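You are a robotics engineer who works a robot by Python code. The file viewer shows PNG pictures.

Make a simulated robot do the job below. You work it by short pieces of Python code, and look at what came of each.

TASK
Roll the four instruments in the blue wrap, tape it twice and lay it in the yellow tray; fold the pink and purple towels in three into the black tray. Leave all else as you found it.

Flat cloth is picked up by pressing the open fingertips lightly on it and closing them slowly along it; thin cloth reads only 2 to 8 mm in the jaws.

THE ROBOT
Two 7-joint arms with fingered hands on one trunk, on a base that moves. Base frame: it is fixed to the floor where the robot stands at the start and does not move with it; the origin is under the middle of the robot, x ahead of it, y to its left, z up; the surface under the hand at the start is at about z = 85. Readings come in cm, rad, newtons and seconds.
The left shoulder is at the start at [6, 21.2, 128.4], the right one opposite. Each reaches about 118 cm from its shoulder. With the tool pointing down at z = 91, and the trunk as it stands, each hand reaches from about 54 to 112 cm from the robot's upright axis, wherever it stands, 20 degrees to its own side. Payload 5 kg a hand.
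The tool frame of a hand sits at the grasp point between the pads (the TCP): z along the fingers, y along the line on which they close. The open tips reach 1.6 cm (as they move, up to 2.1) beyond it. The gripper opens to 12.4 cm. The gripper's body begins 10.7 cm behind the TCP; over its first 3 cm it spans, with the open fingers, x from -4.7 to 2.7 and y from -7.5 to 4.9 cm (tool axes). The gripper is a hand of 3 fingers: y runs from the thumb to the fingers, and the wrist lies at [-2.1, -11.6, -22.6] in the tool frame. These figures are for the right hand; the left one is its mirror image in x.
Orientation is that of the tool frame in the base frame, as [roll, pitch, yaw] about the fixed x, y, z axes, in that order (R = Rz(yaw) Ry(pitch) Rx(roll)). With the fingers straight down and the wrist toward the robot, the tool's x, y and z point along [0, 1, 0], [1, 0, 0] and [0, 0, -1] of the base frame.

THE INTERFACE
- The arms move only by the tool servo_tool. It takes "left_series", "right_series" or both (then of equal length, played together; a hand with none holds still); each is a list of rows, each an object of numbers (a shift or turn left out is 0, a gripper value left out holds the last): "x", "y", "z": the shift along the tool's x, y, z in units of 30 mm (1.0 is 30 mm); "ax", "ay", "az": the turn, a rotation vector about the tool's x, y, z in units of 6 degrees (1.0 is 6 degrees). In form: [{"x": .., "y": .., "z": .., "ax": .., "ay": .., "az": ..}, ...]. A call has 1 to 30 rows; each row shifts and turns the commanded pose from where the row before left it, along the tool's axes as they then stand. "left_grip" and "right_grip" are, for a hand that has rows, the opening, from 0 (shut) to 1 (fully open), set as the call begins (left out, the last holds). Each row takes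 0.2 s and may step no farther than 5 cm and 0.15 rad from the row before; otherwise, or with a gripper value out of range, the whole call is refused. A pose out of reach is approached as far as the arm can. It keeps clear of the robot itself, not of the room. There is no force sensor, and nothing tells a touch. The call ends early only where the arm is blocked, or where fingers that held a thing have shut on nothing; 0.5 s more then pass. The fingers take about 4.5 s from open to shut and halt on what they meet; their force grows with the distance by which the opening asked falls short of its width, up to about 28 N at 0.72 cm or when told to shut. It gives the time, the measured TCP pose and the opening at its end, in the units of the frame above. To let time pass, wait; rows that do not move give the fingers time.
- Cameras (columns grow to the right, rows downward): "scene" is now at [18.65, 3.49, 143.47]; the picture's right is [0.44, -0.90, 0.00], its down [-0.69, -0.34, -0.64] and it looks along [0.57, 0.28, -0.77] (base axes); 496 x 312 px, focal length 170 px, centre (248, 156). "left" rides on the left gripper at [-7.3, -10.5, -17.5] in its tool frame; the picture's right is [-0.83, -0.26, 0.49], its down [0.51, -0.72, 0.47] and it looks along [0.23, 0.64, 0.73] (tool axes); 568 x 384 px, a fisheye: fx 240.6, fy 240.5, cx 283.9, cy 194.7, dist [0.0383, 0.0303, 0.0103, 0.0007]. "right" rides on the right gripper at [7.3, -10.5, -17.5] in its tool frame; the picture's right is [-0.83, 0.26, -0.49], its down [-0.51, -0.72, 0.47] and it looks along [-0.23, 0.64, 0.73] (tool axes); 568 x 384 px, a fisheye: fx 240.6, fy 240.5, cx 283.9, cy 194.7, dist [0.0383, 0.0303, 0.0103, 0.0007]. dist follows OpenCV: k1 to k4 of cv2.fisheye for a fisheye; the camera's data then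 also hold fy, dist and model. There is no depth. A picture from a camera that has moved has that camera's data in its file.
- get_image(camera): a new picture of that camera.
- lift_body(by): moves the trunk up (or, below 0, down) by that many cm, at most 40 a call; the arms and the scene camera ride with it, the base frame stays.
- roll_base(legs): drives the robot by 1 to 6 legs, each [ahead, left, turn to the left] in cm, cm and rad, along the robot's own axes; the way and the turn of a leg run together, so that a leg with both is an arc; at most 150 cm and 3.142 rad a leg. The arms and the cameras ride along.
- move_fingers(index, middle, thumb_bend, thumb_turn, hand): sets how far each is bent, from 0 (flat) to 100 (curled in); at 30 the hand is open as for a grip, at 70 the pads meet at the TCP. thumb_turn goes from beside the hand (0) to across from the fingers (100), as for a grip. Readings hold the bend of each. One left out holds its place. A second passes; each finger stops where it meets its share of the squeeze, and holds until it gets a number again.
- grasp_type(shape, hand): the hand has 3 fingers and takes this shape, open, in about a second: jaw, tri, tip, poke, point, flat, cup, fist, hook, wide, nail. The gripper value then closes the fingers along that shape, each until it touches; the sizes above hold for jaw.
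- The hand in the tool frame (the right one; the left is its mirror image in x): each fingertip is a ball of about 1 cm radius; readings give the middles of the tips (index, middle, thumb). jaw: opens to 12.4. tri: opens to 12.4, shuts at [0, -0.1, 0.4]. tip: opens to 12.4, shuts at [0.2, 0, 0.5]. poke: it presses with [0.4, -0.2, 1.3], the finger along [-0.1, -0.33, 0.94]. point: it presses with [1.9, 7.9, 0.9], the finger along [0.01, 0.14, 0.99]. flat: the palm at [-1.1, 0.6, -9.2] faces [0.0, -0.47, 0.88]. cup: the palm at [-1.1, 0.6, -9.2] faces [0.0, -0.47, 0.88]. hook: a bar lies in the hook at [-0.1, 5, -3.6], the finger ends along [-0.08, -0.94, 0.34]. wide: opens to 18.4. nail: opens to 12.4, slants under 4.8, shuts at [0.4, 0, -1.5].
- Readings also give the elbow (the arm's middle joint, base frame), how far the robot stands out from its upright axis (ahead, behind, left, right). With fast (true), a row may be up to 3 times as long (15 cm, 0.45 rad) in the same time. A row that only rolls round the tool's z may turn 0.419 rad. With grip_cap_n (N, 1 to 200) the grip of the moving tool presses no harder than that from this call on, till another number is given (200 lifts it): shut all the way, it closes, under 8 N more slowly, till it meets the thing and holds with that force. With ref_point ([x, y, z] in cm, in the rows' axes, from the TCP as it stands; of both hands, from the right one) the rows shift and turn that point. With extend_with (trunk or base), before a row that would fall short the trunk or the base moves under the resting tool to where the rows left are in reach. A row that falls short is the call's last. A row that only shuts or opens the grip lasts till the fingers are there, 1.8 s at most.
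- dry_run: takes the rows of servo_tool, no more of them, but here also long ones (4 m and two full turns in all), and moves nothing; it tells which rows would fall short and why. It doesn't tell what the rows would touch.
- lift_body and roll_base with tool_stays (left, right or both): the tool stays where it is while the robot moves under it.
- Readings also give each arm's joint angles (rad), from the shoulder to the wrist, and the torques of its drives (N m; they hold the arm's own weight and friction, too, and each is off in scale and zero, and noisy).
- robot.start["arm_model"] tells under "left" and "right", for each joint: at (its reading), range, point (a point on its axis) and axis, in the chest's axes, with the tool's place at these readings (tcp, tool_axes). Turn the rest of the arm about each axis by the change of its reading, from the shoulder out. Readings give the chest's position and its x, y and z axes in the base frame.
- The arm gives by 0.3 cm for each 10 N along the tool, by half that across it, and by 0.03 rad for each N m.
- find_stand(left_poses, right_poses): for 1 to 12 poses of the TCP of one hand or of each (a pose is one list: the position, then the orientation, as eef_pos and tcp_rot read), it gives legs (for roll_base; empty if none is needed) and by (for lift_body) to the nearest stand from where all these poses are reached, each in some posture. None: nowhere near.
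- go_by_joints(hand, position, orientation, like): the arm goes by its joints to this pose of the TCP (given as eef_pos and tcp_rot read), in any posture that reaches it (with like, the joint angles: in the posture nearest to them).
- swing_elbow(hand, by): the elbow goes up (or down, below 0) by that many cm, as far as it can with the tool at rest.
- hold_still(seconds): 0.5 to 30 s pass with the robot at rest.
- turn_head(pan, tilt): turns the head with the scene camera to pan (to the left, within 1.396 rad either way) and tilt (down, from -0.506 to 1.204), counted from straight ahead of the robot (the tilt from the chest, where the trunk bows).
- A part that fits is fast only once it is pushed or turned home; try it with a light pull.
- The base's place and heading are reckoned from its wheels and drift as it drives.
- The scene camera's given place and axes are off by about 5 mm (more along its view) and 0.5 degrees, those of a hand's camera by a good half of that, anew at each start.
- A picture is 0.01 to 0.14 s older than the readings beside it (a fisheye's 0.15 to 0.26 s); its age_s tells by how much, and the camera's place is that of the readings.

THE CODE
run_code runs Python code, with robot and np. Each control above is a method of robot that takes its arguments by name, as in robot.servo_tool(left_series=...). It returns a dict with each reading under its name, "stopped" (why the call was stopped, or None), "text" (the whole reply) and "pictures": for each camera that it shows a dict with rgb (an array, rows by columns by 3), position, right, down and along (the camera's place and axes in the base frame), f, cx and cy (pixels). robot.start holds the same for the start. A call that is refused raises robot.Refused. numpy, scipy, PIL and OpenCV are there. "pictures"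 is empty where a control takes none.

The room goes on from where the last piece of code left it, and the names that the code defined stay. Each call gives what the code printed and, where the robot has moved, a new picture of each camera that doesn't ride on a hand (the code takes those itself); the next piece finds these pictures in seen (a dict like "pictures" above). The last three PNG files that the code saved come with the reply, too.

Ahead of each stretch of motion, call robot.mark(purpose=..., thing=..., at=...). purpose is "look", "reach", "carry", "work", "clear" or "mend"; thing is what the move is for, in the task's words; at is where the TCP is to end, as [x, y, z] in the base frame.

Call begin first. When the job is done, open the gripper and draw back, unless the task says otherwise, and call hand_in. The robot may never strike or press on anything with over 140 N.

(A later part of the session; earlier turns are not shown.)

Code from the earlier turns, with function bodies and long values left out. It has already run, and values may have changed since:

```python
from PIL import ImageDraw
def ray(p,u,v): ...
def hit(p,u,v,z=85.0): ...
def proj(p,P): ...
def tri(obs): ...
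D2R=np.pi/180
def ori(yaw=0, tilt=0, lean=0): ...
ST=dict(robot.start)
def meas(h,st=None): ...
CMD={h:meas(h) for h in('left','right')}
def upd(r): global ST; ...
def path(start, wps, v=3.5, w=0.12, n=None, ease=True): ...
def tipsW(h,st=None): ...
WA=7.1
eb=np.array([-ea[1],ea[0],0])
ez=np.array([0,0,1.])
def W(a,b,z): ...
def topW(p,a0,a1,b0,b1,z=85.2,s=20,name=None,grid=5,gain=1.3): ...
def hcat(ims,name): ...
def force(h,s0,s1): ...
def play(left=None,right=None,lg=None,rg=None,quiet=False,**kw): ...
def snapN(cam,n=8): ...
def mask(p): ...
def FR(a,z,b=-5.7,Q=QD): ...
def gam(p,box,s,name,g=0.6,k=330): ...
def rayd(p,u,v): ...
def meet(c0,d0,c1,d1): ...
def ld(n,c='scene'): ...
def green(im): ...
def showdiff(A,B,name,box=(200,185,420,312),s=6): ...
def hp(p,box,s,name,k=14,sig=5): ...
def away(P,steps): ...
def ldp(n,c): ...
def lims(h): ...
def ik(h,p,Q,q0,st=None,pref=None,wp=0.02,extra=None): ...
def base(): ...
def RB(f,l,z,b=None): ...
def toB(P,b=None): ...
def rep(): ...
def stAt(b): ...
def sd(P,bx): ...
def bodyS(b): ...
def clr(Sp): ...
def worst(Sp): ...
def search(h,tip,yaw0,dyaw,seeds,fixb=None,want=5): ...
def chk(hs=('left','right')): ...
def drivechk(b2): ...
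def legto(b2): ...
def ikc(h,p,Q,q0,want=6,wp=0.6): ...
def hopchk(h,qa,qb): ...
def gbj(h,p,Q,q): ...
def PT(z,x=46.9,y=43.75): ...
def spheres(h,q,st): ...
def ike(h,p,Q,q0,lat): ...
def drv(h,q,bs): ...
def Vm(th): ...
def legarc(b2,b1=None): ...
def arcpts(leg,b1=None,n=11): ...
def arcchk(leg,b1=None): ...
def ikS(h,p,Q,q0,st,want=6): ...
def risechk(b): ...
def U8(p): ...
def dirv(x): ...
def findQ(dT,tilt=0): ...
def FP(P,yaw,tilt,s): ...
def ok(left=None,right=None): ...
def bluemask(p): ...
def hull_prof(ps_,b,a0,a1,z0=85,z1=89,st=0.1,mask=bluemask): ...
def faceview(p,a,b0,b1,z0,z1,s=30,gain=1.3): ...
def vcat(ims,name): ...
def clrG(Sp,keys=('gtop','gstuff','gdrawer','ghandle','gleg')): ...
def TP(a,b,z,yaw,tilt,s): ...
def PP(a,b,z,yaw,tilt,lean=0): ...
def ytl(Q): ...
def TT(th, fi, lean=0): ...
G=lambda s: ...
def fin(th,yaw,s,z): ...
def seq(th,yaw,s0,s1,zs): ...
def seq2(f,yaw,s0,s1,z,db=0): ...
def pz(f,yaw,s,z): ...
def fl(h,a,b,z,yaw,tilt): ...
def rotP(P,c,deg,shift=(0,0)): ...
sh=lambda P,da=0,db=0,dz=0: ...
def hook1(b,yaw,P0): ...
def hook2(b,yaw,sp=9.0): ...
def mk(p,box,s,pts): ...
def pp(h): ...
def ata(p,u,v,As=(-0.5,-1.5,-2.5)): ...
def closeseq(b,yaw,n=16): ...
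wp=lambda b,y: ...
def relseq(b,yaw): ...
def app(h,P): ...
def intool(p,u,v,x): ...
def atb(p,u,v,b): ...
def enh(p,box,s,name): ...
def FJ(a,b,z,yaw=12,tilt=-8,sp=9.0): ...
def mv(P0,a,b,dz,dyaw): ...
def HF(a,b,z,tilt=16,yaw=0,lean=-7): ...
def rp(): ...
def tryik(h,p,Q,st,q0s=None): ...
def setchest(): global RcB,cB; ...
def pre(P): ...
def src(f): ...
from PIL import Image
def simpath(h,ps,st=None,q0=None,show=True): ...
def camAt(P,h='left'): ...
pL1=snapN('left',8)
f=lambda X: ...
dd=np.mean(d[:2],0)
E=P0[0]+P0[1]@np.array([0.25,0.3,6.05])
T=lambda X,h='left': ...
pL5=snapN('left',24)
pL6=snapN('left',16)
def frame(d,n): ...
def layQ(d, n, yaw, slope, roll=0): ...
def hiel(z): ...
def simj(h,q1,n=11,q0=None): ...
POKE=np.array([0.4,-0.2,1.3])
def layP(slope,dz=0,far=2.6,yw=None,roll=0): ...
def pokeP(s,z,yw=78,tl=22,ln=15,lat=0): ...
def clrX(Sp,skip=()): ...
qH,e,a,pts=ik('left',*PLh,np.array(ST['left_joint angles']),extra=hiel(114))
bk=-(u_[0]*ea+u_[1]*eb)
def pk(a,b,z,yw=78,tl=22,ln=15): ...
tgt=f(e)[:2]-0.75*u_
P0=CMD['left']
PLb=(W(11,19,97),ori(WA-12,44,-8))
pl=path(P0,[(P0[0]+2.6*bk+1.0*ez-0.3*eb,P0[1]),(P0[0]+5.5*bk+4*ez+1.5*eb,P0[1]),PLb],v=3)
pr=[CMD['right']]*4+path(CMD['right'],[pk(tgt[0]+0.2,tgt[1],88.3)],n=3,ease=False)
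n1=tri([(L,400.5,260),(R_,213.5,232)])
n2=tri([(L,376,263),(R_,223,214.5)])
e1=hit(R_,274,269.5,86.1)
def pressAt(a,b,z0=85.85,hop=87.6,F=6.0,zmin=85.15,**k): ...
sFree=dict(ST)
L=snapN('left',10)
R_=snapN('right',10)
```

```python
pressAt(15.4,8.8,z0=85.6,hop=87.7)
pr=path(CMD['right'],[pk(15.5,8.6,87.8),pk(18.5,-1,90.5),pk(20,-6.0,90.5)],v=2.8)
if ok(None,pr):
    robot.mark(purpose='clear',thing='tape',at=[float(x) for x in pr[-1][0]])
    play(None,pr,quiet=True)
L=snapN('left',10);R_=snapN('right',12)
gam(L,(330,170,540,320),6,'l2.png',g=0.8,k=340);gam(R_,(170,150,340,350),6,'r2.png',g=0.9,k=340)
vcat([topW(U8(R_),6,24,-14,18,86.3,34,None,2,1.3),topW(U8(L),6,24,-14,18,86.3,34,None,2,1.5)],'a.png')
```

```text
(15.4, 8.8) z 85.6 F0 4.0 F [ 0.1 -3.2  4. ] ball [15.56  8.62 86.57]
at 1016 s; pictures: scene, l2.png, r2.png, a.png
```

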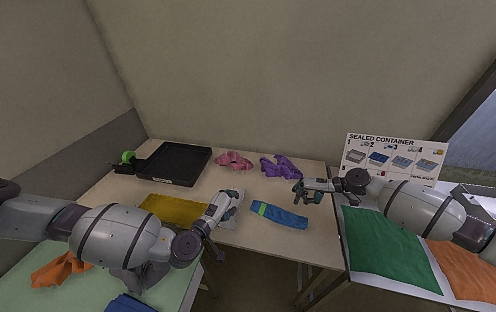

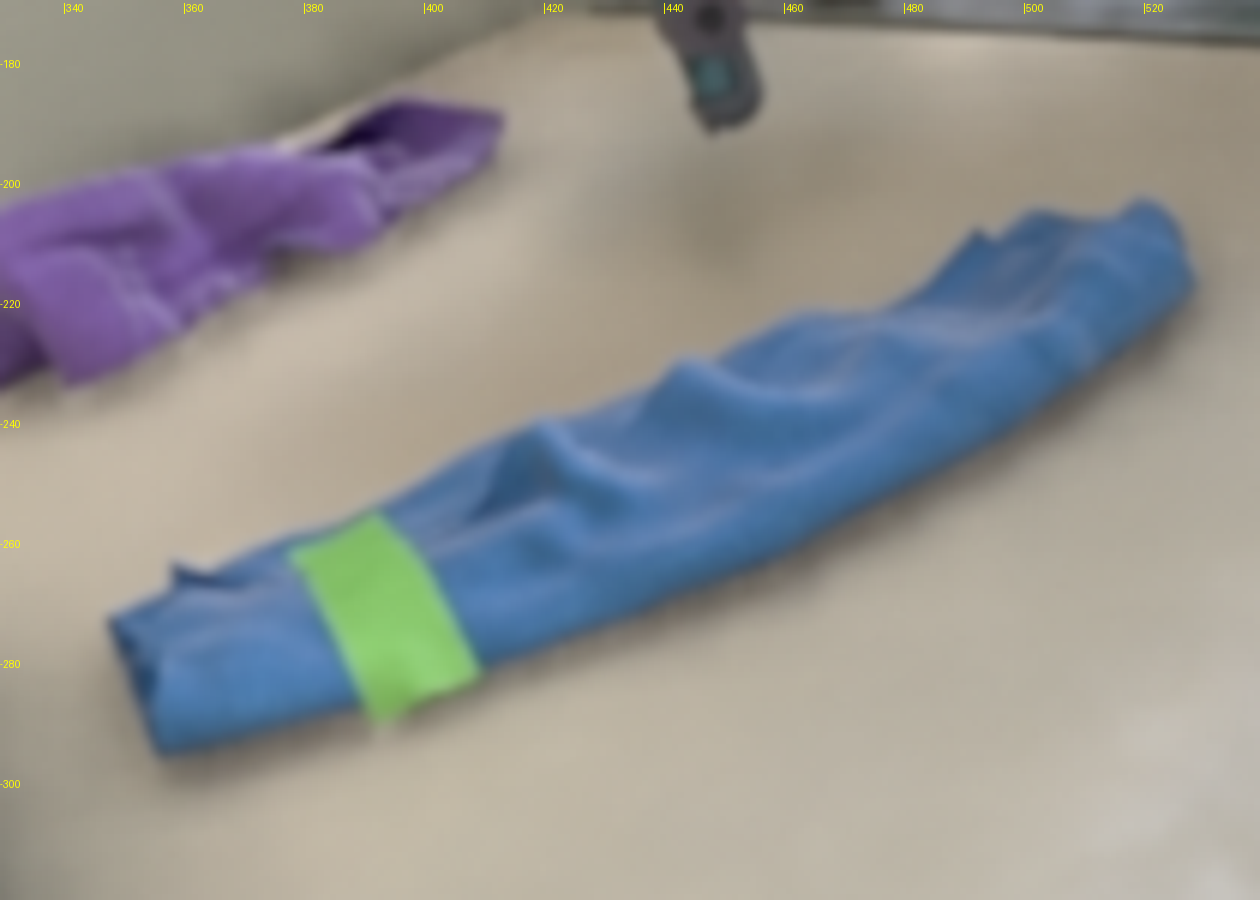

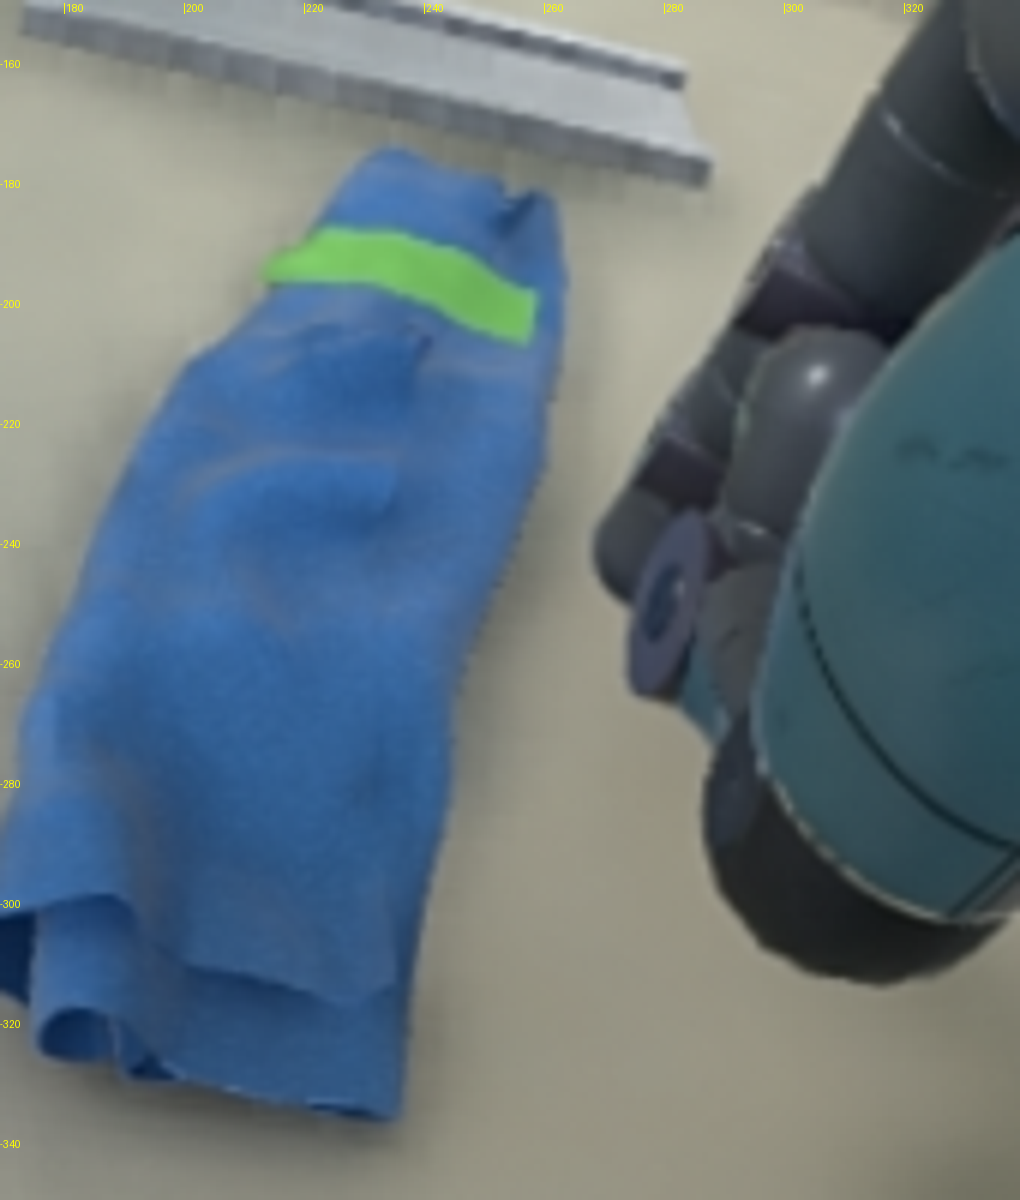

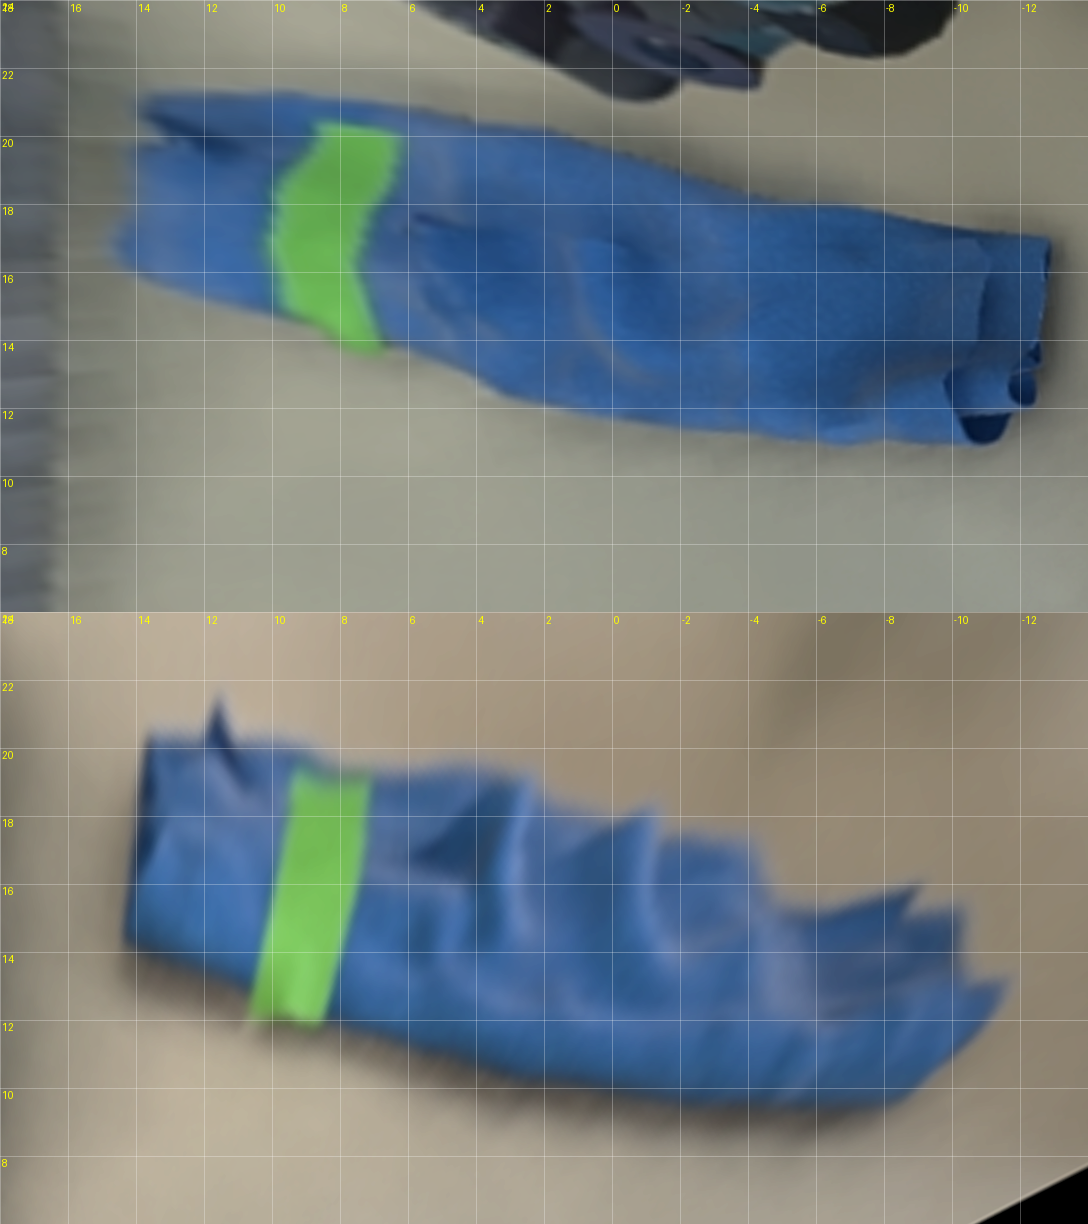

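```python
R_=snapN('right',24)
from scipy.ndimage import gaussian_filter
I=topW(U8(R_),9,23,-14,6,86.3,50,None,0,1.3);g=np.asarray(I).astype(float)[...,1:].sum(2)
h=gaussian_filter(g,3)-gaussian_filter(g,18)
Im=Image.fromarray(np.clip(128+h*14,0,255).astype(np.uint8)).convert('RGB');D=ImageDraw.Draw(Im)
for a in range(10,23,2):D.text((2,(23-a)*50-5),'-'+str(a),fill=(255,255,0))
for b in range(-12,6,2):D.text(((6-b)*50,2),'|'+str(b),fill=(255,255,0))
Im.save('a.png')
# strip 1 on the dispenser, from earlier left pictures
for nm,o in dict(L=[(pL1,321+dd[0],249+dd[1]),(pL5,242.5,288),(pL6,275,316.5)],R=[(pL1,331+dd[0],246.7+dd[1]),(pL5,262,280),(pL6,292,308.7)],root=[(pL1,350.5+dd[0],252.3+dd[1]),(pL5,288,291.5),(pL6,312,314)]).items():
    X,r=tri(o);X2,r2=tri(o[1:]);print(nm,f(X),r,f(X2),r2)
print(f(E))
```

```text
L [19.87 91.86 97.07] [0.04 0.05 0.06] [19.55 91.61 97.27] [0.05 0.05]
R [20.08 89.65 97.08] [0.09 0.13 0.05] [20.58 89.94 96.78] [0.06 0.06]
root [23.53 90.09 92.92] [0.04 0.05 0.01] [23.55 90.09 92.88] [0.03 0.03]
[20.4  86.01 97.08]
at 1016 s; pictures: a.png
```

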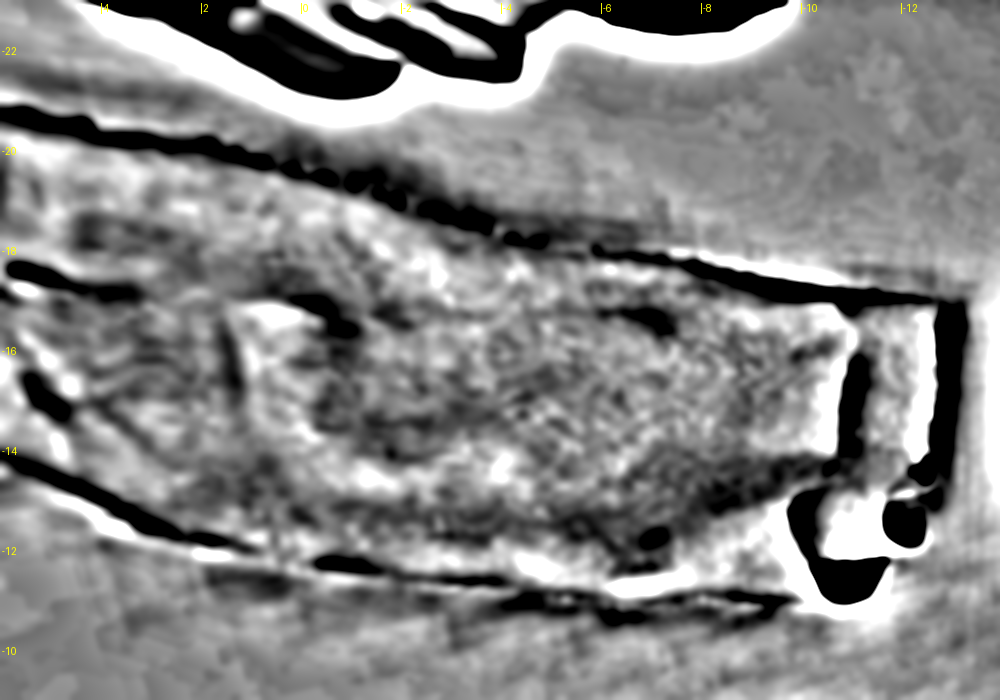

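```python
E1=W(19.98,90.75,97.08);Qg=ori(WA+4.5,42)
Pg=(E1+Qg[:,2]*(1.45-0.45)-Qg[:,0]*0.3+Qg[:,1]*0.25,Qg)
Ppre=(Pg[0]-4.2*Qg[:,2],Qg);print(f(Pg[0]),f(Ppre[0]))
pl=path(CMD['left'],[(W(13,45,103),ori(WA+2,43,-3)),(W(14,78,103.5),ori(WA+6,42)),Ppre],v=4.3)
q,o=simpath('left',pl);print(len(pl),[x[3][2] for x in o])
if ok(pl,None):
    robot.mark(purpose='reach',thing='tape',at=[float(x) for x in Pg[0]])
    upd(robot.grasp_type(shape='jaw',hand='left'))
    play(pl,None,lg=0.27)
    chk(('left',))
pL7=snapN('left',12);gam(pL7,(230,190,370,320),8,'l1.png',g=0.65,k=320)
print([proj(pL7,E1+s*1.2*Qg[:,0]).round(1) for s in(1,-1)])
```

```text
[20.86 90.52 96.5 ] [18.05 90.3  99.63]
left max e 1.8 max a 0.191 min clr (13.7, 'gstuff', 11) end q [ 0.6   1.35 -0.85  1.37 -1.57 -0.17  2.94] elbow [-1.0, 58.0, 127.0]
21 [127.0, 128.0, 130.0, 131.0, 133.0, 134.0, 134.0, 135.0, 135.0, 135.0, 136.0, 136.0, 136.0, 136.0, 136.0, 136.0, 129.0, 129.0, 128.0, 127.0, 127.0]
left t 1025.7 pos [57.28 85.91 99.57] err [ 0.03  0.02 -0.06] rot err [-0.2 -0.1 -0.3] w 3.5 tips [[-0.77, 2.6, 0.46], [1.51, 2.59, 0.53], [-0.05, -2.84, 0.32]] 
   q [0.403, 1.168, -0.389, 1.141, -0.279, 0.387, 1.445] tau [21.85, 44.18, 17.84, 4.21, 0.69, 0.18, 0.46] elbow [0.31, 56.21, 119.6] bend [60.0, 59.0, 59.0, 100.0]
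left clear (10.2, 'top', 14) elbow [  0.  56. 120.] q [0.403, 1.168, -0.389, 1.141, -0.279, 0.387, 1.445]
[array([285. , 261.5]), array([305.4, 251. ])]
at 1026 s; pictures: scene, l1.png
```

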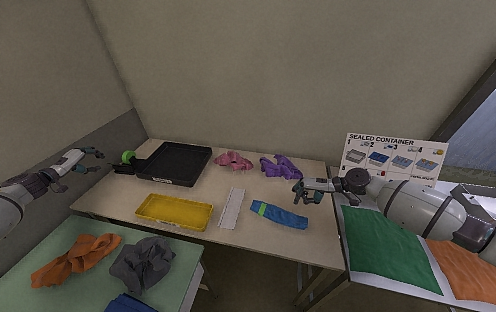

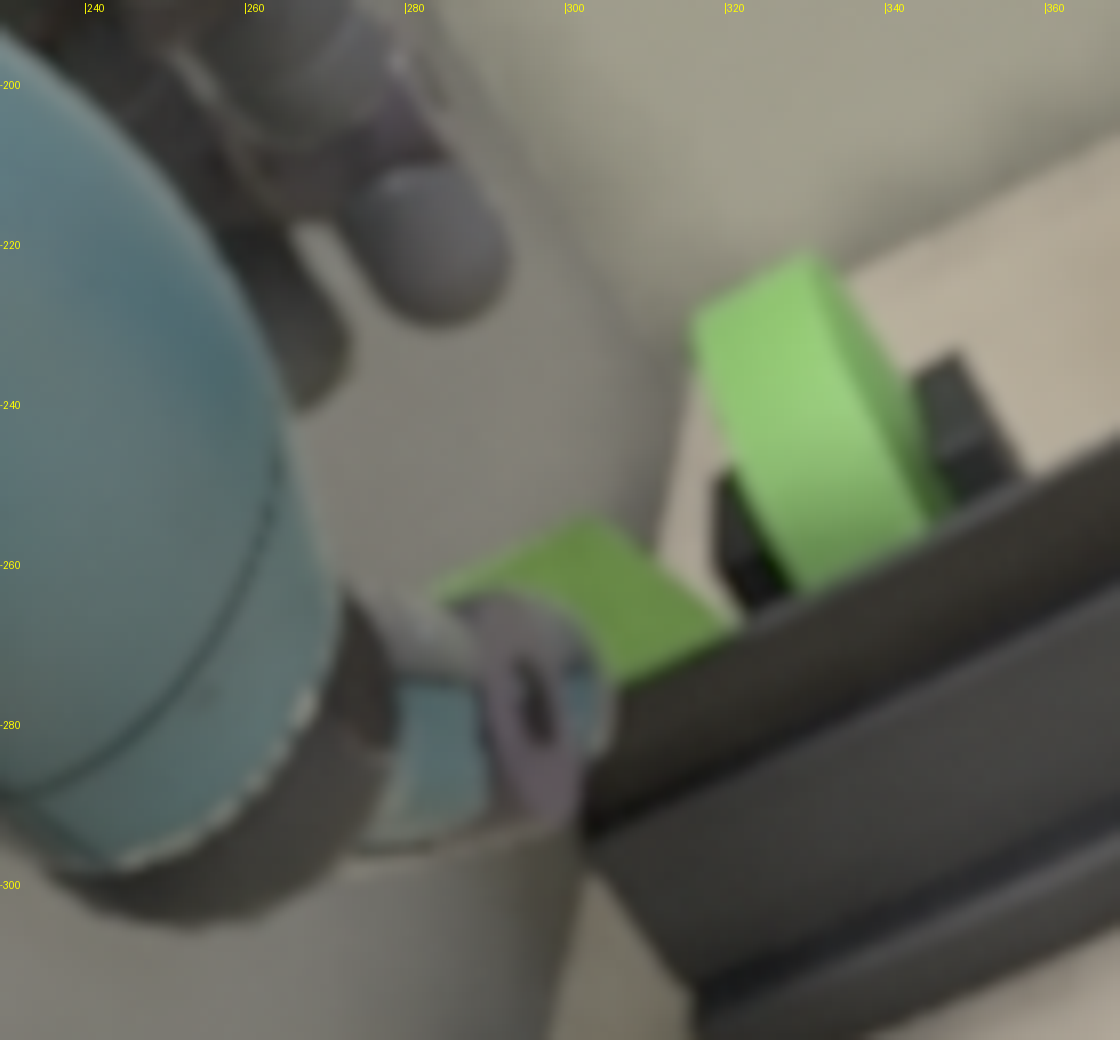

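```python
Pg=(Pg[0]+0.35*Qg[:,0],Qg)
pl=path(CMD['left'],[Pg],n=4)
if ok(pl,None):
    play(pl,None,quiet=True)
    pL8=snapN('left',8)
    play([Pg]*8,None,lg=0.0,grip_cap_n=10)
pL9=snapN('left',12);hcat([gam(pL8,(240,200,340,300),7,'t.png',g=0.65,k=320),gam(pL9,(240,200,340,300),7,'t.png',g=0.65,k=320)],'l1.png')
```

```text
left t 1030.1 pos [59.94 86.82 96.5 ] err [ 0.01 -0.   -0.  ] rot err [-0.1 -0.1 -0.1] w 0.0 tips [[-1.01, 0.48, 0.47], [1.64, 0.01, 0.47], [-0.05, -1.07, 0.48]] 
   q [0.529, 1.079, -0.461, 1.005, -0.333, 0.436, 1.426] tau [25.43, 40.54, 14.89, 5.64, 0.82, 0.01, 0.3] elbow [4.51, 55.49, 117.21] bend [70.0, 72.0, 70.0, 100.0]
at 1030 s; pictures: scene, t.png, l1.png
```

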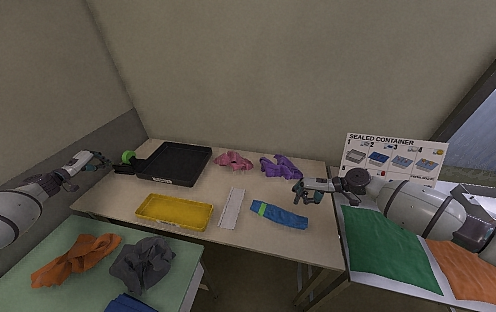

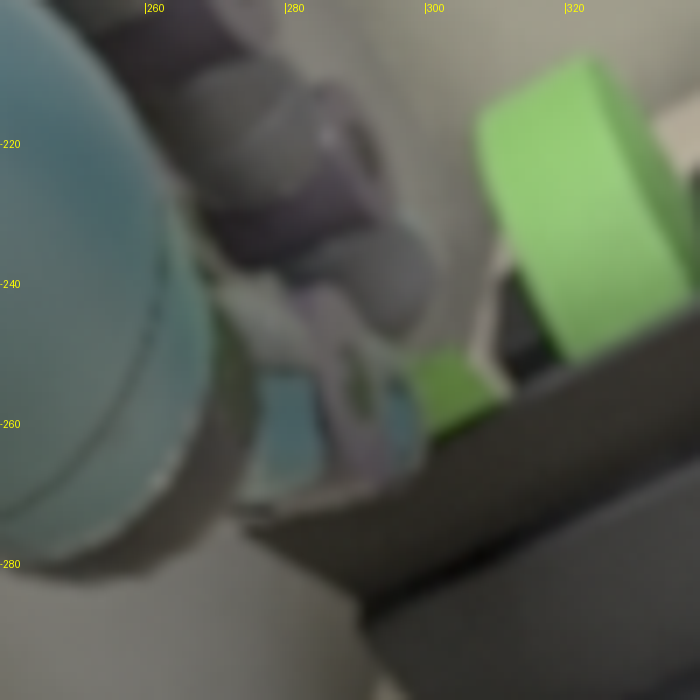

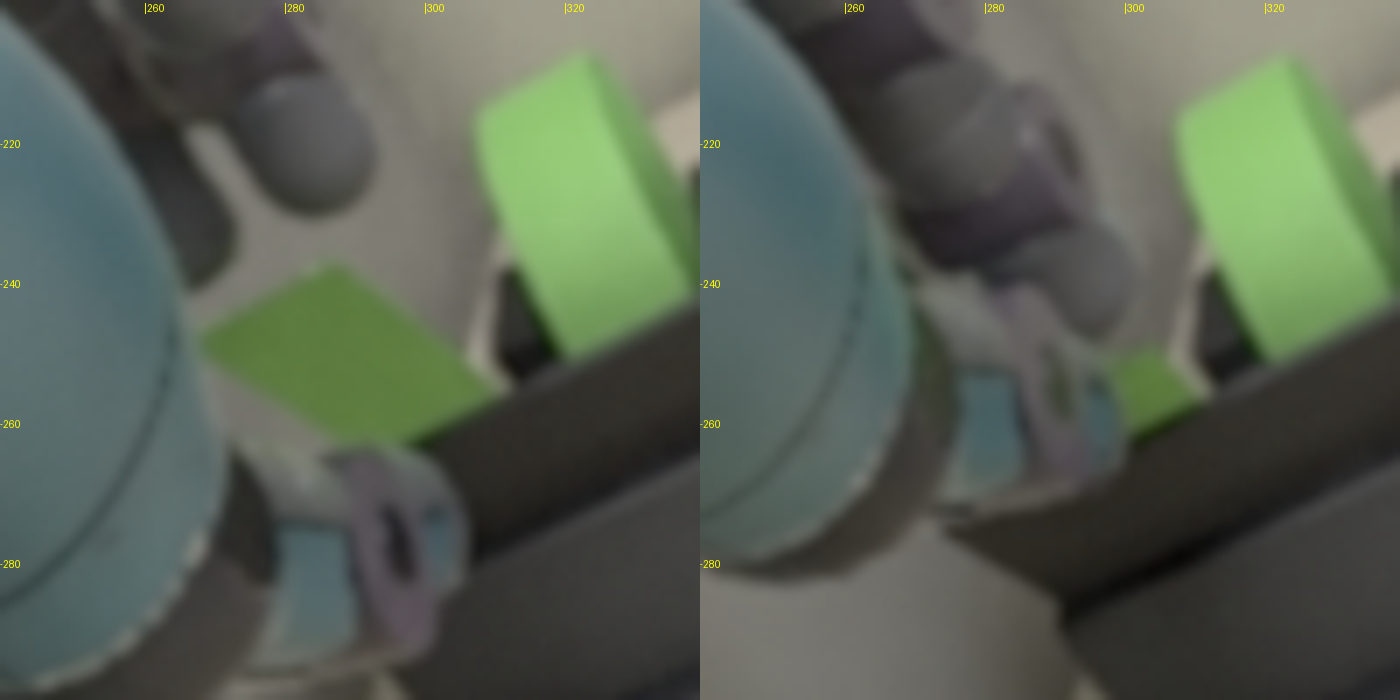

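```python
P0=CMD['left'];P1=(P0[0]+P0[1]@np.array([0,1.6,-2.6]),P0[1]);P2=(P0[0]+P0[1]@np.array([-0.5,3.8,-6.5]),P0[1])
pl=path(P0,[P1],n=5,ease=False)+path(P1,[P2],n=3,ease=False)
robot.mark(purpose='work',thing='tape',at=[float(x) for x in P2[0]])
if ok(pl,None):play(pl,None)
pL10=snapN('left',12);pS6=snapN('scene',16)
gam(pL10,(230,200,370,330),8,'l1.png',g=0.65,k=320);gam(pS6,(90,135,150,185),18,'s1.png',g=0.6,k=330)
```

```text
left t 1032.9 pos [ 58.63  86.02 103.88] err [0.09 0.01 0.  ] rot err [-0.1 -0.1 -0.1] w 0.0 tips [[-1.01, 0.48, 0.47], [1.57, -0.03, 0.37], [-0.04, -0.99, 0.46]] 
   q [0.482, 1.229, -0.473, 1.185, -0.286, 0.346, 1.522] tau [23.16, 41.89, 18.45, 2.1, 0.92, 0.05, 0.35] elbow [0.28, 57.29, 122.5] bend [70.0, 72.0, 70.0, 100.0]
at 1033 s; pictures: scene, l1.png, s1.png
```

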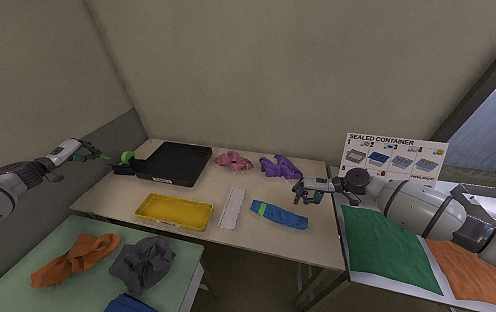

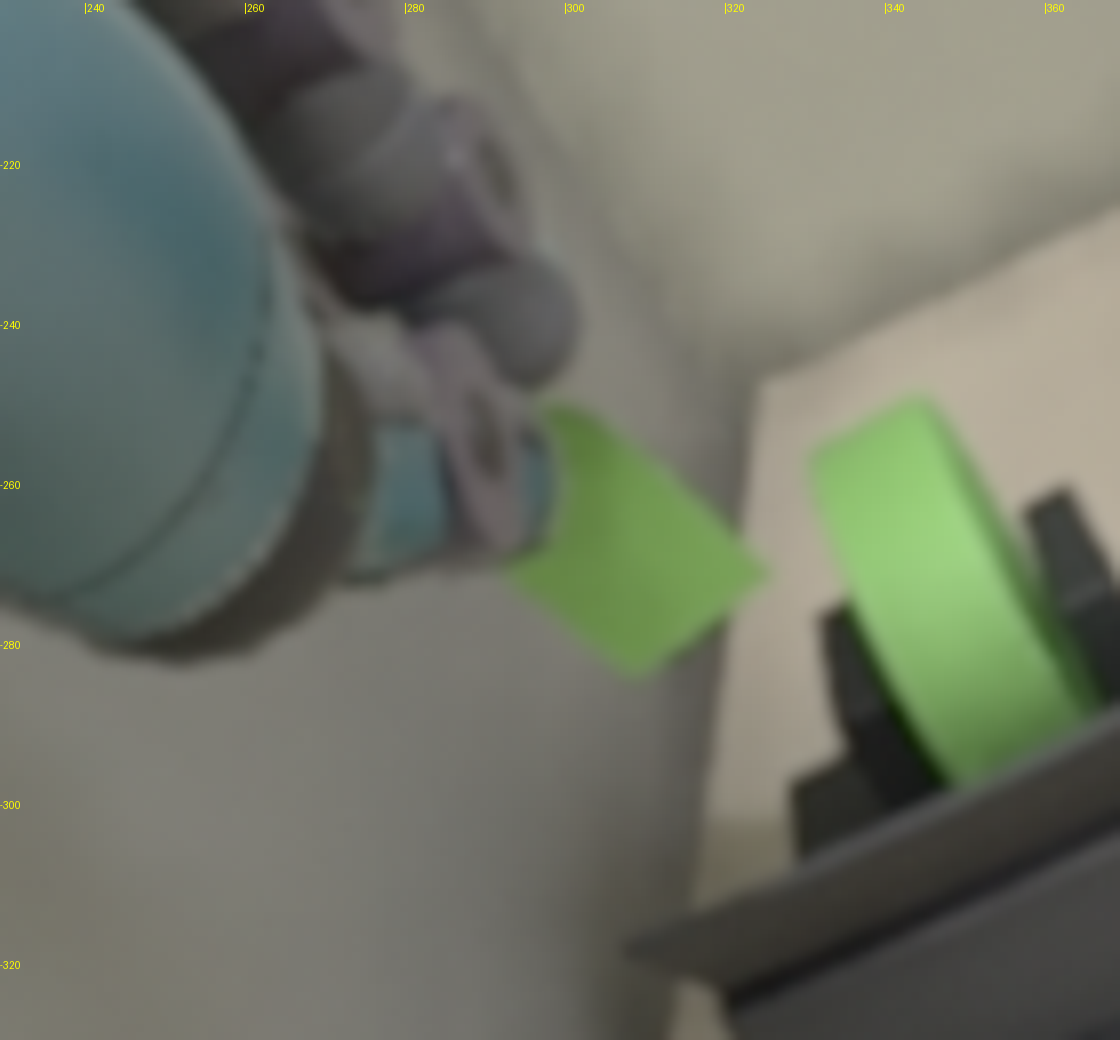

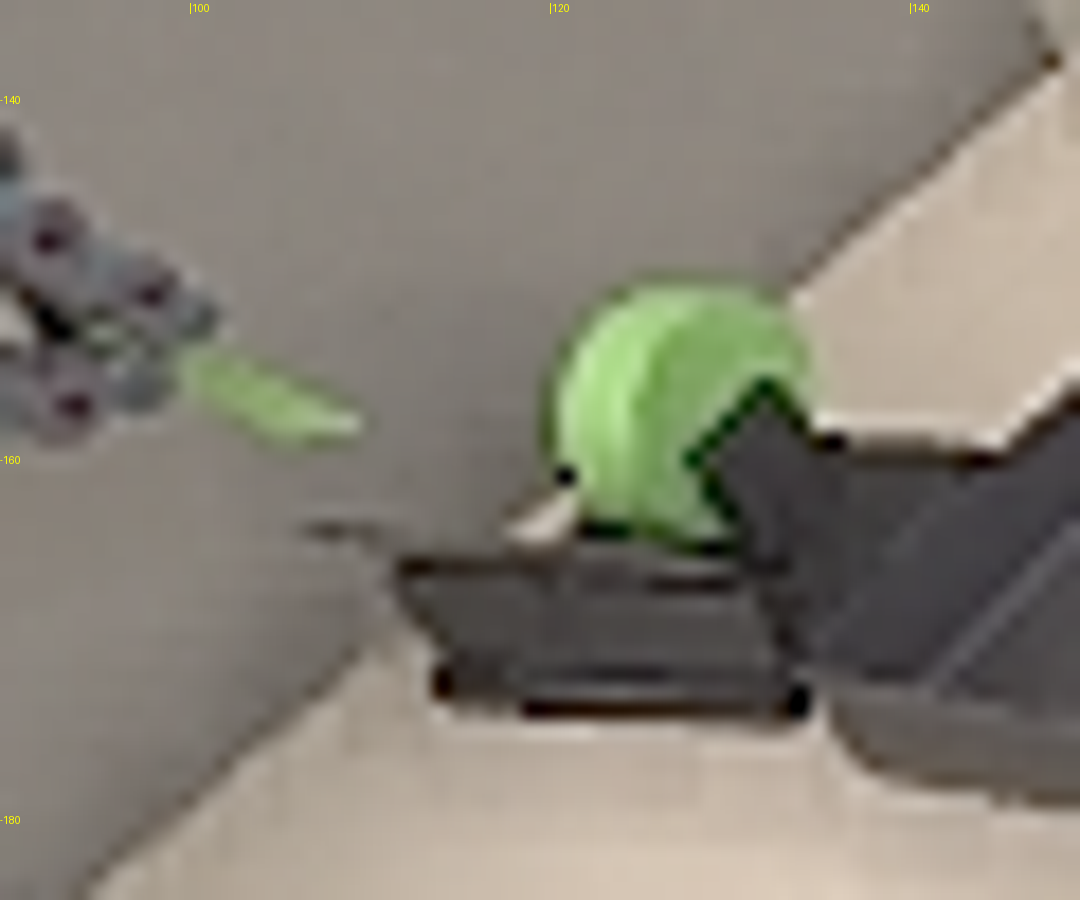

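```python
for d in(26,27,28,29):
    c1=T(pL10['position']+ray(pL10,326,271)*d);c2=T(pL10['position']+ray(pL10,309,285)*d);print(d,c1,c2)
c1=T(pL10['position']+ray(pL10,326,271)*26.4);c2=T(pL10['position']+ray(pL10,309,285)*26.9);print(c1,c2,np.linalg.norm(c1-c2))
endS=(c1+c2)/2;dS=endS-np.array([0.2,-0.4,0.45]);nS=np.cross(dS,c2-c1);print(endS,nS/np.linalg.norm(nS))
seam=np.array([16.5,-2.8]);yaw=-12;u_=np.array([np.cos(yaw*D2R),np.sin(yaw*D2R)])
for slope,yw in((45,-12),(50,-12),(45,-18),(40,-15)):
    P=layP(slope,far=2.2,yw=yw)
    q,e,a,pts=ik('left',*P,qH,extra=hiel(113));Sp,_,_=spheres('left',q,ST)
    print(slope,yw,f(P[0]),[float(x) for x in ytl(P[1])],q.round(2),round(e,2),'elbow',pts[3].round(),'wrist',f(pts[5]),clrG(Sp),clrX(Sp[:12]),clrX(Sp[12:]))
```

```text
26 [-1.28 -1.9   6.28] [ 0.88 -2.63  5.88]
27 [-1.05 -1.57  7.19] [ 1.2  -2.32  6.78]
28 [-0.81 -1.24  8.11] [ 1.51 -2.02  7.68]
29 [-0.58 -0.91  9.02] [ 1.83 -1.71  8.58]
[-1.19 -1.77  6.65] [ 1.17 -2.35  6.69] 2.4305554920634913
[-0.01 -2.06  6.67] [0.22643201 0.93915699 0.258288  ]
45 -12 [13.92 -2.53 91.33] [-20.0, 59.4, 10.6] [ 1.33  0.27 -2.34  1.95 -0.9  -1.55  1.96] 0.0 elbow [ 44.  36. 119.] wrist [-9.24  7.84 93.2 ] (13.7, 'gstuff', 7) (3.9, 'table', 11) (2.7, 'table', 2)
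50 -12 [14.37 -2.63 91.73] [-20.9, 54.4, 9.8] [ 1.37  0.27 -2.32  1.99 -0.79 -1.5   1.96] 0.0 elbow [ 44.  37. 121.] wrist [-8.53  7.69 95.75] (15.6, 'gstuff', 7) (5.7, 'table', 11) (3.8, 'table', 2)
45 -18 [14.02 -2.04 91.33] [-26.0, 59.4, 10.6] [ 1.37  0.3  -2.37  1.95 -0.97 -1.46  2.04] 0.0 elbow [ 43.  38. 121.] wrist [-7.92 10.7  93.2 ] (13.3, 'gstuff', 7) (3.6, 'table', 11) (2.7, 'table', 2)
40 -15 [13.56 -2.17 90.9 ] [-22.1, 64.5, 11.2] [ 1.31  0.28 -2.37  1.9  -1.03 -1.56  2.01] 0.0 elbow [ 43.  37. 118.] wrist [-9.09  9.41 90.59] (11.6, 'gstuff', 7) (2.0, 'table', 11) (1.6, 'table', 2)
at 1033 s; pictures: none, as the robot has not moved
```

```python
PLh=layP(47,dz=2.2,far=2.2,yw=-14)
qH,e,a,pts=ik('left',*PLh,np.array([1.25,0.35,-2.2,1.95,-0.85,-1.45,1.96]),extra=hiel(113))
q0=np.array(ST['left_joint angles']);mn=[];SpR=spheres('right',np.array(ST['right_joint angles']),ST)[0]
for s in np.linspace(0,1,21):
    Sp,t,Rt=spheres('left',q0+(qH-q0)*s,ST)
    d=(np.linalg.norm(Sp[:,None,:3]-SpR[None,:,:3],axis=2)-Sp[:,None,3]-SpR[None,:,3]).min()
    mn.append(clrX(Sp));
    if round(s*20)%2==0 or s>0.8:print(round(s,2),f(t+Rt@endS),mn[-1],round(d,1))
print(qH.round(2),pts[3].round())
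if min(mn)[0]>2:
    robot.mark(purpose='carry',thing='tape',at=[float(x) for x in PLh[0]])
    gbj('left',PLh[0],PLh[1],qH)
L=snapN('left',10);R_=snapN('right',10)
gam(L,(240,190,400,330),7,'l2.png',g=0.8,k=340);gam(R_,(160,150,320,310),7,'r2.png',g=0.8,k=340)
```

```text
0.0 [22.31 90.55 97.6 ] (3.4, 'lwall', 11) 22.3
0.1 [26.96 81.15 89.81] (10.5, 'table', 14) 22.3
0.2 [31.08 70.37 84.14] (4.9, 'ytray', 14) 22.3
0.3 [34.3  58.72 80.57] (1.8, 'table', 12) 22.3
0.4 [36.31 46.77 78.9 ] (0.0, 'table', 14) 22.3
0.5 [36.86 35.05 78.82] (-0.4, 'table', 14) 22.3
0.6 [35.8  24.08 79.91] (-1.5, 'rack', 14) 21.5
0.7 [33.17 14.37 81.77] (1.3, 'rack', 14) 14.6
0.8 [29.17  6.37 83.99] (2.7, 'table', 14) 6.4
0.85 [26.76  3.12 85.14] (3.4, 'table', 14) 3.7
0.9 [24.16  0.42 86.28] (4.1, 'table', 14) 2.9
0.95 [21.43 -1.71 87.38] (4.7, 'table', 14) 4.1
1.0 [18.65 -3.26 88.45] (5.3, 'table', 14) 5.7
[ 1.32  0.35 -2.24  2.01 -0.91 -1.42  1.9 ] [ 41.  40. 119.]
at 1033 s; pictures: l2.png, r2.png
```

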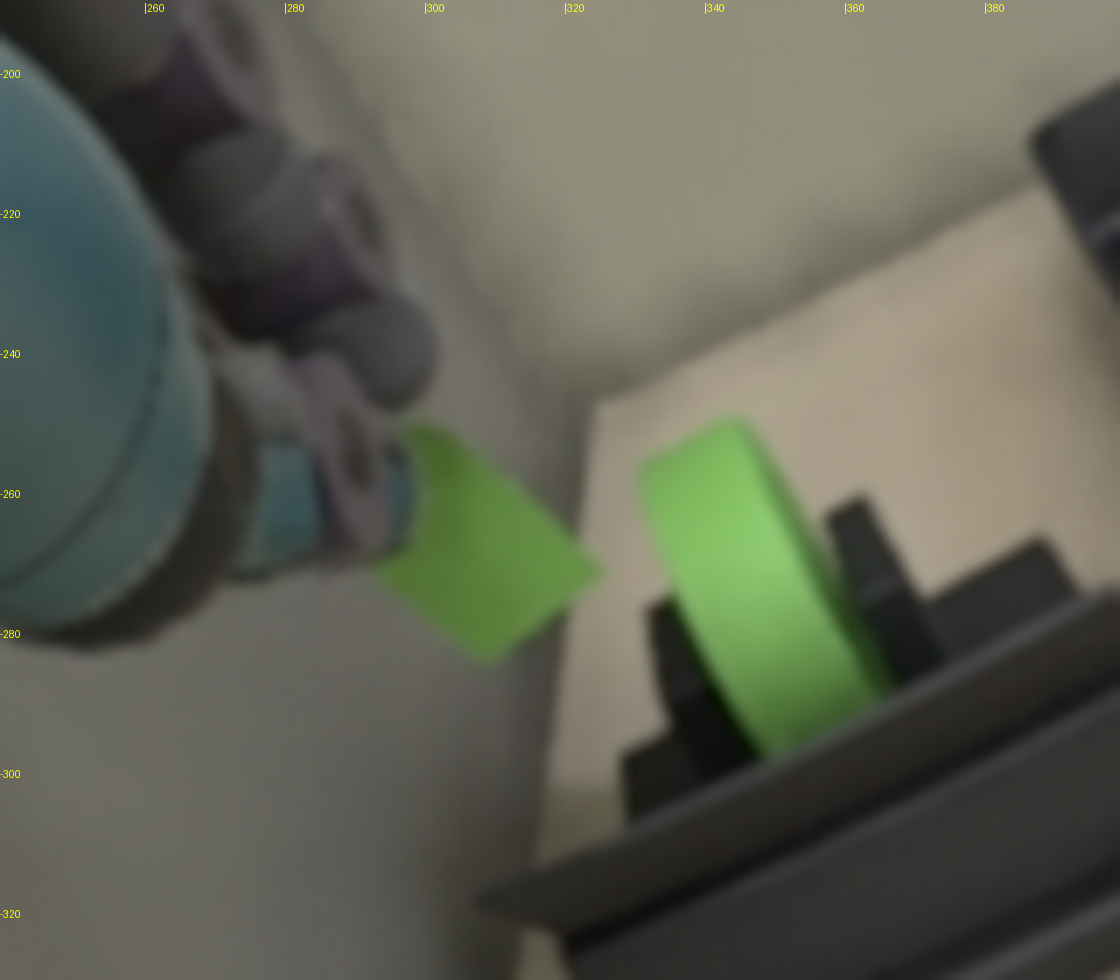

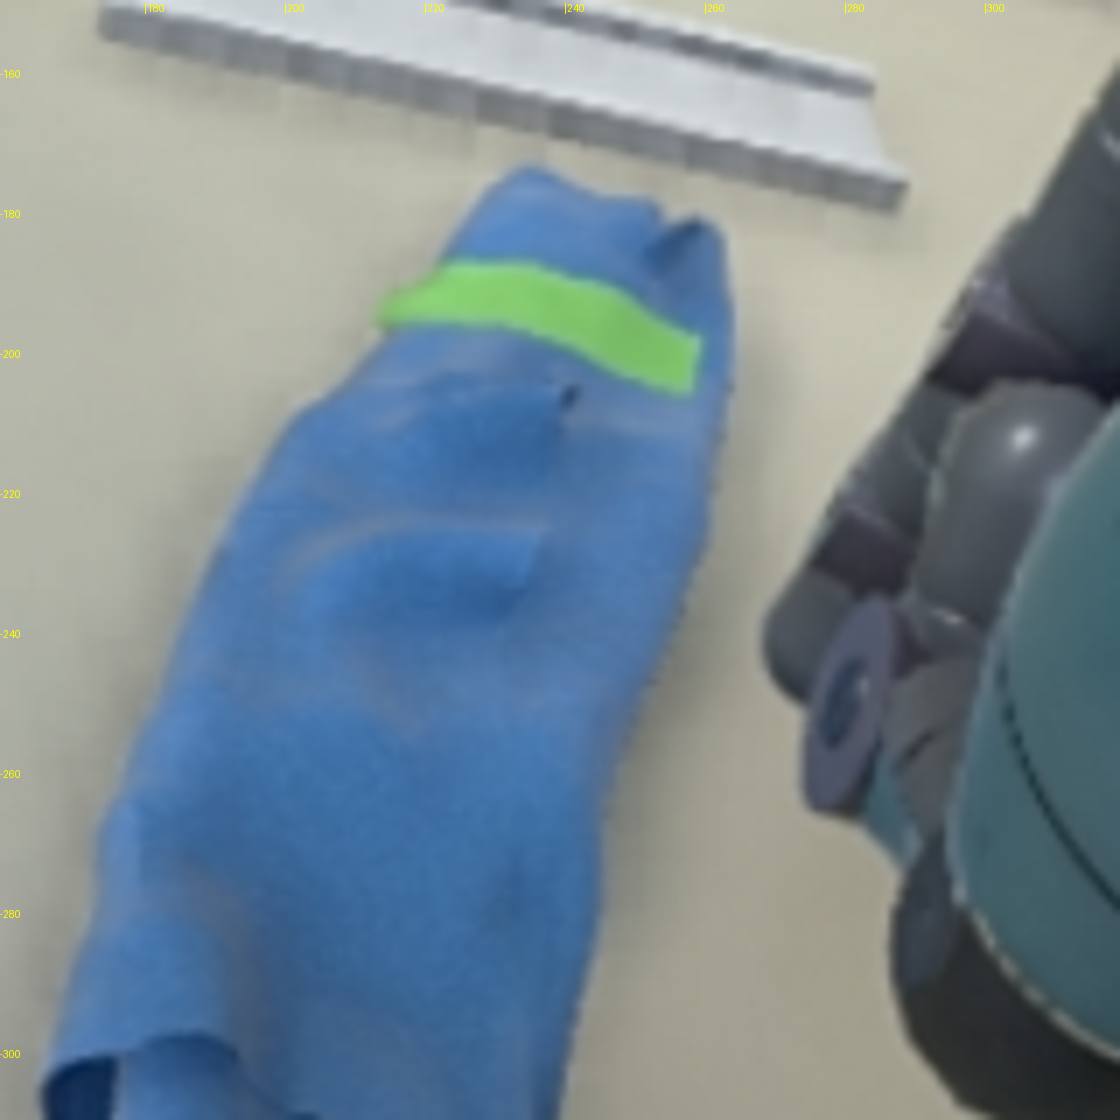

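```python
def jpath(h,q1,q0=None,tip=(0,0,0),n=21):
    q0=np.array(ST[h+'_joint angles']) if q0 is None else q0;o=[]
    for s in np.linspace(0,1,n):
        Sp,t,Rt=spheres(h,q0+(q1-q0)*s,ST);o.append((clrX(Sp,skip=('lwall',)),f(t+Rt@np.array(tip))))
    return o
for Pm in [(W(14,16,102),PLh[1]),(W(14,14,104),ori(WA-22,52,6)),(W(15,20,101),ori(WA-22,45,4)),(W(15,12,102),ori(WA-22,45,4))]:
  for el in(118,126):
    qm,e,a,pts=ik('left',*Pm,np.array([1.2,0.9,-1.8,2.05,-0.5,-0.8,1.6]),extra=hiel(el))
    o=jpath('left',qm,tip=endS);print(f(Pm[0]),qm.round(2),pts[3].round(),min(x[0] for x in o),'min z',min(x[1][2] for x in o),'max a',max(x[1][0] for x in o))
```

```text
[ 14.  16. 102.] [ 1.09  0.95 -1.79  2.23 -1.09 -0.89  1.84] [ 18.  55. 120.] (4.3, 'ytray', 14) min z 87.05 max a 31.11
[ 14.  16. 102.] [ 1.38  0.88 -2.13  2.23 -1.07 -1.07  1.96] [ 24.  56. 126.] (5.6, 'ytray', 14) min z 87.53 max a 33.43
[ 14.  14. 104.] [ 1.12  0.93 -1.74  2.3  -0.83 -0.9   1.72] [ 19.  55. 120.] (7.2, 'ytray', 14) min z 89.53 max a 32.21
[ 14.  14. 104.] [ 1.37  0.87 -2.03  2.3  -0.85 -1.03  1.86] [ 24.  55. 126.] (8.5, 'ytray', 14) min z 90.08 max a 34.08
[ 15.  20. 101.] [ 1.15  1.03 -1.74  2.26 -0.73 -0.76  1.76] [ 16.  57. 123.] (7.3, 'ytray', 14) min z 90.3 max a 31.16
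[ 15.  20. 101.] [ 1.3   1.01 -1.91  2.26 -0.76 -0.82  1.85] [ 18.  57. 126.] (7.7, 'ytray', 14) min z 90.52 max a 32.06
[ 15.  12. 102.] [ 1.16  0.86 -1.75  2.28 -0.62 -0.92  1.63] [ 22.  54. 120.] (7.9, 'ytray', 14) min z 89.82 max a 33.43
[ 15.  12. 102.] [ 1.39  0.81 -2.01  2.28 -0.65 -1.03  1.8 ] [ 27.  54. 126.] (9.3, 'ytray', 14) min z 90.43 max a 35.1
at 1033 s; pictures: none, as the robot has not moved
```

```python
for Pm in [(W(15,14,107),ori(WA-22,45,4)),(W(16,22,104),ori(WA-22,42,2)),(W(17,28,103),ori(WA-20,42,2))]:
  for el in(122,):
    qm,e,a,pts=ik('left',*Pm,np.array([1.2,1.0,-1.7,2.05,-0.4,-0.7,1.6]),extra=hiel(el))
    o=jpath('left',qm,tip=endS);print(f(Pm[0]),qm.round(2),pts[3].round(),min(x[0] for x in o),'min z',min(x[1][2] for x in o),'max a',max(x[1][0] for x in o))
    print('   ',[x[1].round().tolist() for x in o[::3]])
    pl=path(Pm,[(PLh[0]+np.array([-1,5,3.5]),PLh[1]),PLh],v=3.6);simpath('left',pl,q0=qm)
```

```text
[ 15.  14. 107.] [ 1.19  0.93 -1.67  2.36 -0.49 -0.89  1.55] [ 20.  56. 122.] (11.4, 'ytray', 14) min z 93.93 max a 33.92
    [[22.0, 91.0, 98.0], [28.0, 78.0, 95.0], [32.0, 65.0, 94.0], [34.0, 52.0, 94.0], [33.0, 39.0, 95.0], [29.0, 27.0, 97.0], [23.0, 18.0, 99.0]]
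left max e 0.0 max a 0.0 min clr (8.3, 'gstuff', 7) end q [ 0.89  0.53 -1.75  2.01 -1.08 -1.04  1.63] elbow [27.0, 42.0, 107.0]
[ 16.  22. 104.] [ 1.18  1.08 -1.65  2.28 -0.52 -0.67  1.67] [ 14.  58. 125.] (11.3, 'ytray', 14) min z 94.18 max a 31.76
    [[22.0, 91.0, 98.0], [27.0, 80.0, 96.0], [31.0, 68.0, 95.0], [32.0, 57.0, 94.0], [31.0, 45.0, 94.0], [28.0, 35.0, 95.0], [23.0, 26.0, 96.0]]
left max e 0.0 max a 0.0 min clr (8.0, 'gstuff', 7) end q [ 0.87  0.53 -1.72  2.01 -1.08 -1.02  1.62] elbow [27.0, 42.0, 106.0]
[ 17.  28. 103.] [ 1.15  1.16 -1.62  2.22 -0.6  -0.58  1.76] [ 10.  59. 126.] (10.8, 'ytray', 14) min z 94.09 max a 30.48
    [[22.0, 91.0, 98.0], [27.0, 81.0, 96.0], [30.0, 71.0, 95.0], [30.0, 60.0, 94.0], [30.0, 50.0, 94.0], [27.0, 41.0, 95.0], [23.0, 32.0, 96.0]]
left max e 0.0 max a 0.0 min clr (7.9, 'gstuff', 7) end q [ 0.86  0.54 -1.71  2.01 -1.09 -1.01  1.62] elbow [26.0, 42.0, 106.0]
at 1033 s; pictures: none, as the robot has not moved
```

```python
Pm=(W(15,14,107),ori(WA-22,45,4))
qm,e,a,pts=ik('left',*Pm,np.array([1.2,1.0,-1.7,2.05,-0.4,-0.7,1.6]),extra=hiel(124))
qH,e,a,pts=ik('left',*PLh,qm,extra=hiel(116))
o1=jpath('left',qm,tip=endS);o2=jpath('left',qH,q0=qm,tip=endS)
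print(min(x[0] for x in o1),min(x[0] for x in o2),[x[1].round(1).tolist() for x in o2[::3]])
if min(x[0] for x in o1+o2)[0]>3 and min(x[1][2] for x in o2)>88:
    robot.mark(purpose='carry',thing='tape',at=[float(x) for x in PLh[0]])
    r=gbj('left',Pm[0],Pm[1],qm)
    if not r['stopped']:gbj('left',PLh[0],PLh[1],qH)
L=snapN('left',10);R_=snapN('right',10)
gam(L,(240,190,400,330),7,'l2.png',g=0.8,k=340);gam(R_,(160,150,320,310),7,'r2.png',g=0.8,k=340)
```

```text
(11.7, 'ytray', 14) (5.3, 'table', 14) [[18.2, 13.2, 100.8], [19.0, 11.3, 98.2], [19.6, 9.2, 95.7], [19.8, 6.8, 93.6], [19.9, 4.3, 91.7], [19.6, 1.6, 90.2], [19.1, -1.2, 89.0]]
None t 1036.7 dq [-0.03  0.    0.04  0.    0.    0.01 -0.02] pos [64.34, 9.83, 107.01]
None t 1038.9 dq [-0.06  0.03  0.07  0.   -0.02  0.05 -0.04] pos [65.66, -6.52, 93.66]
at 1039 s; pictures: scene, l2.png, r2.png
```

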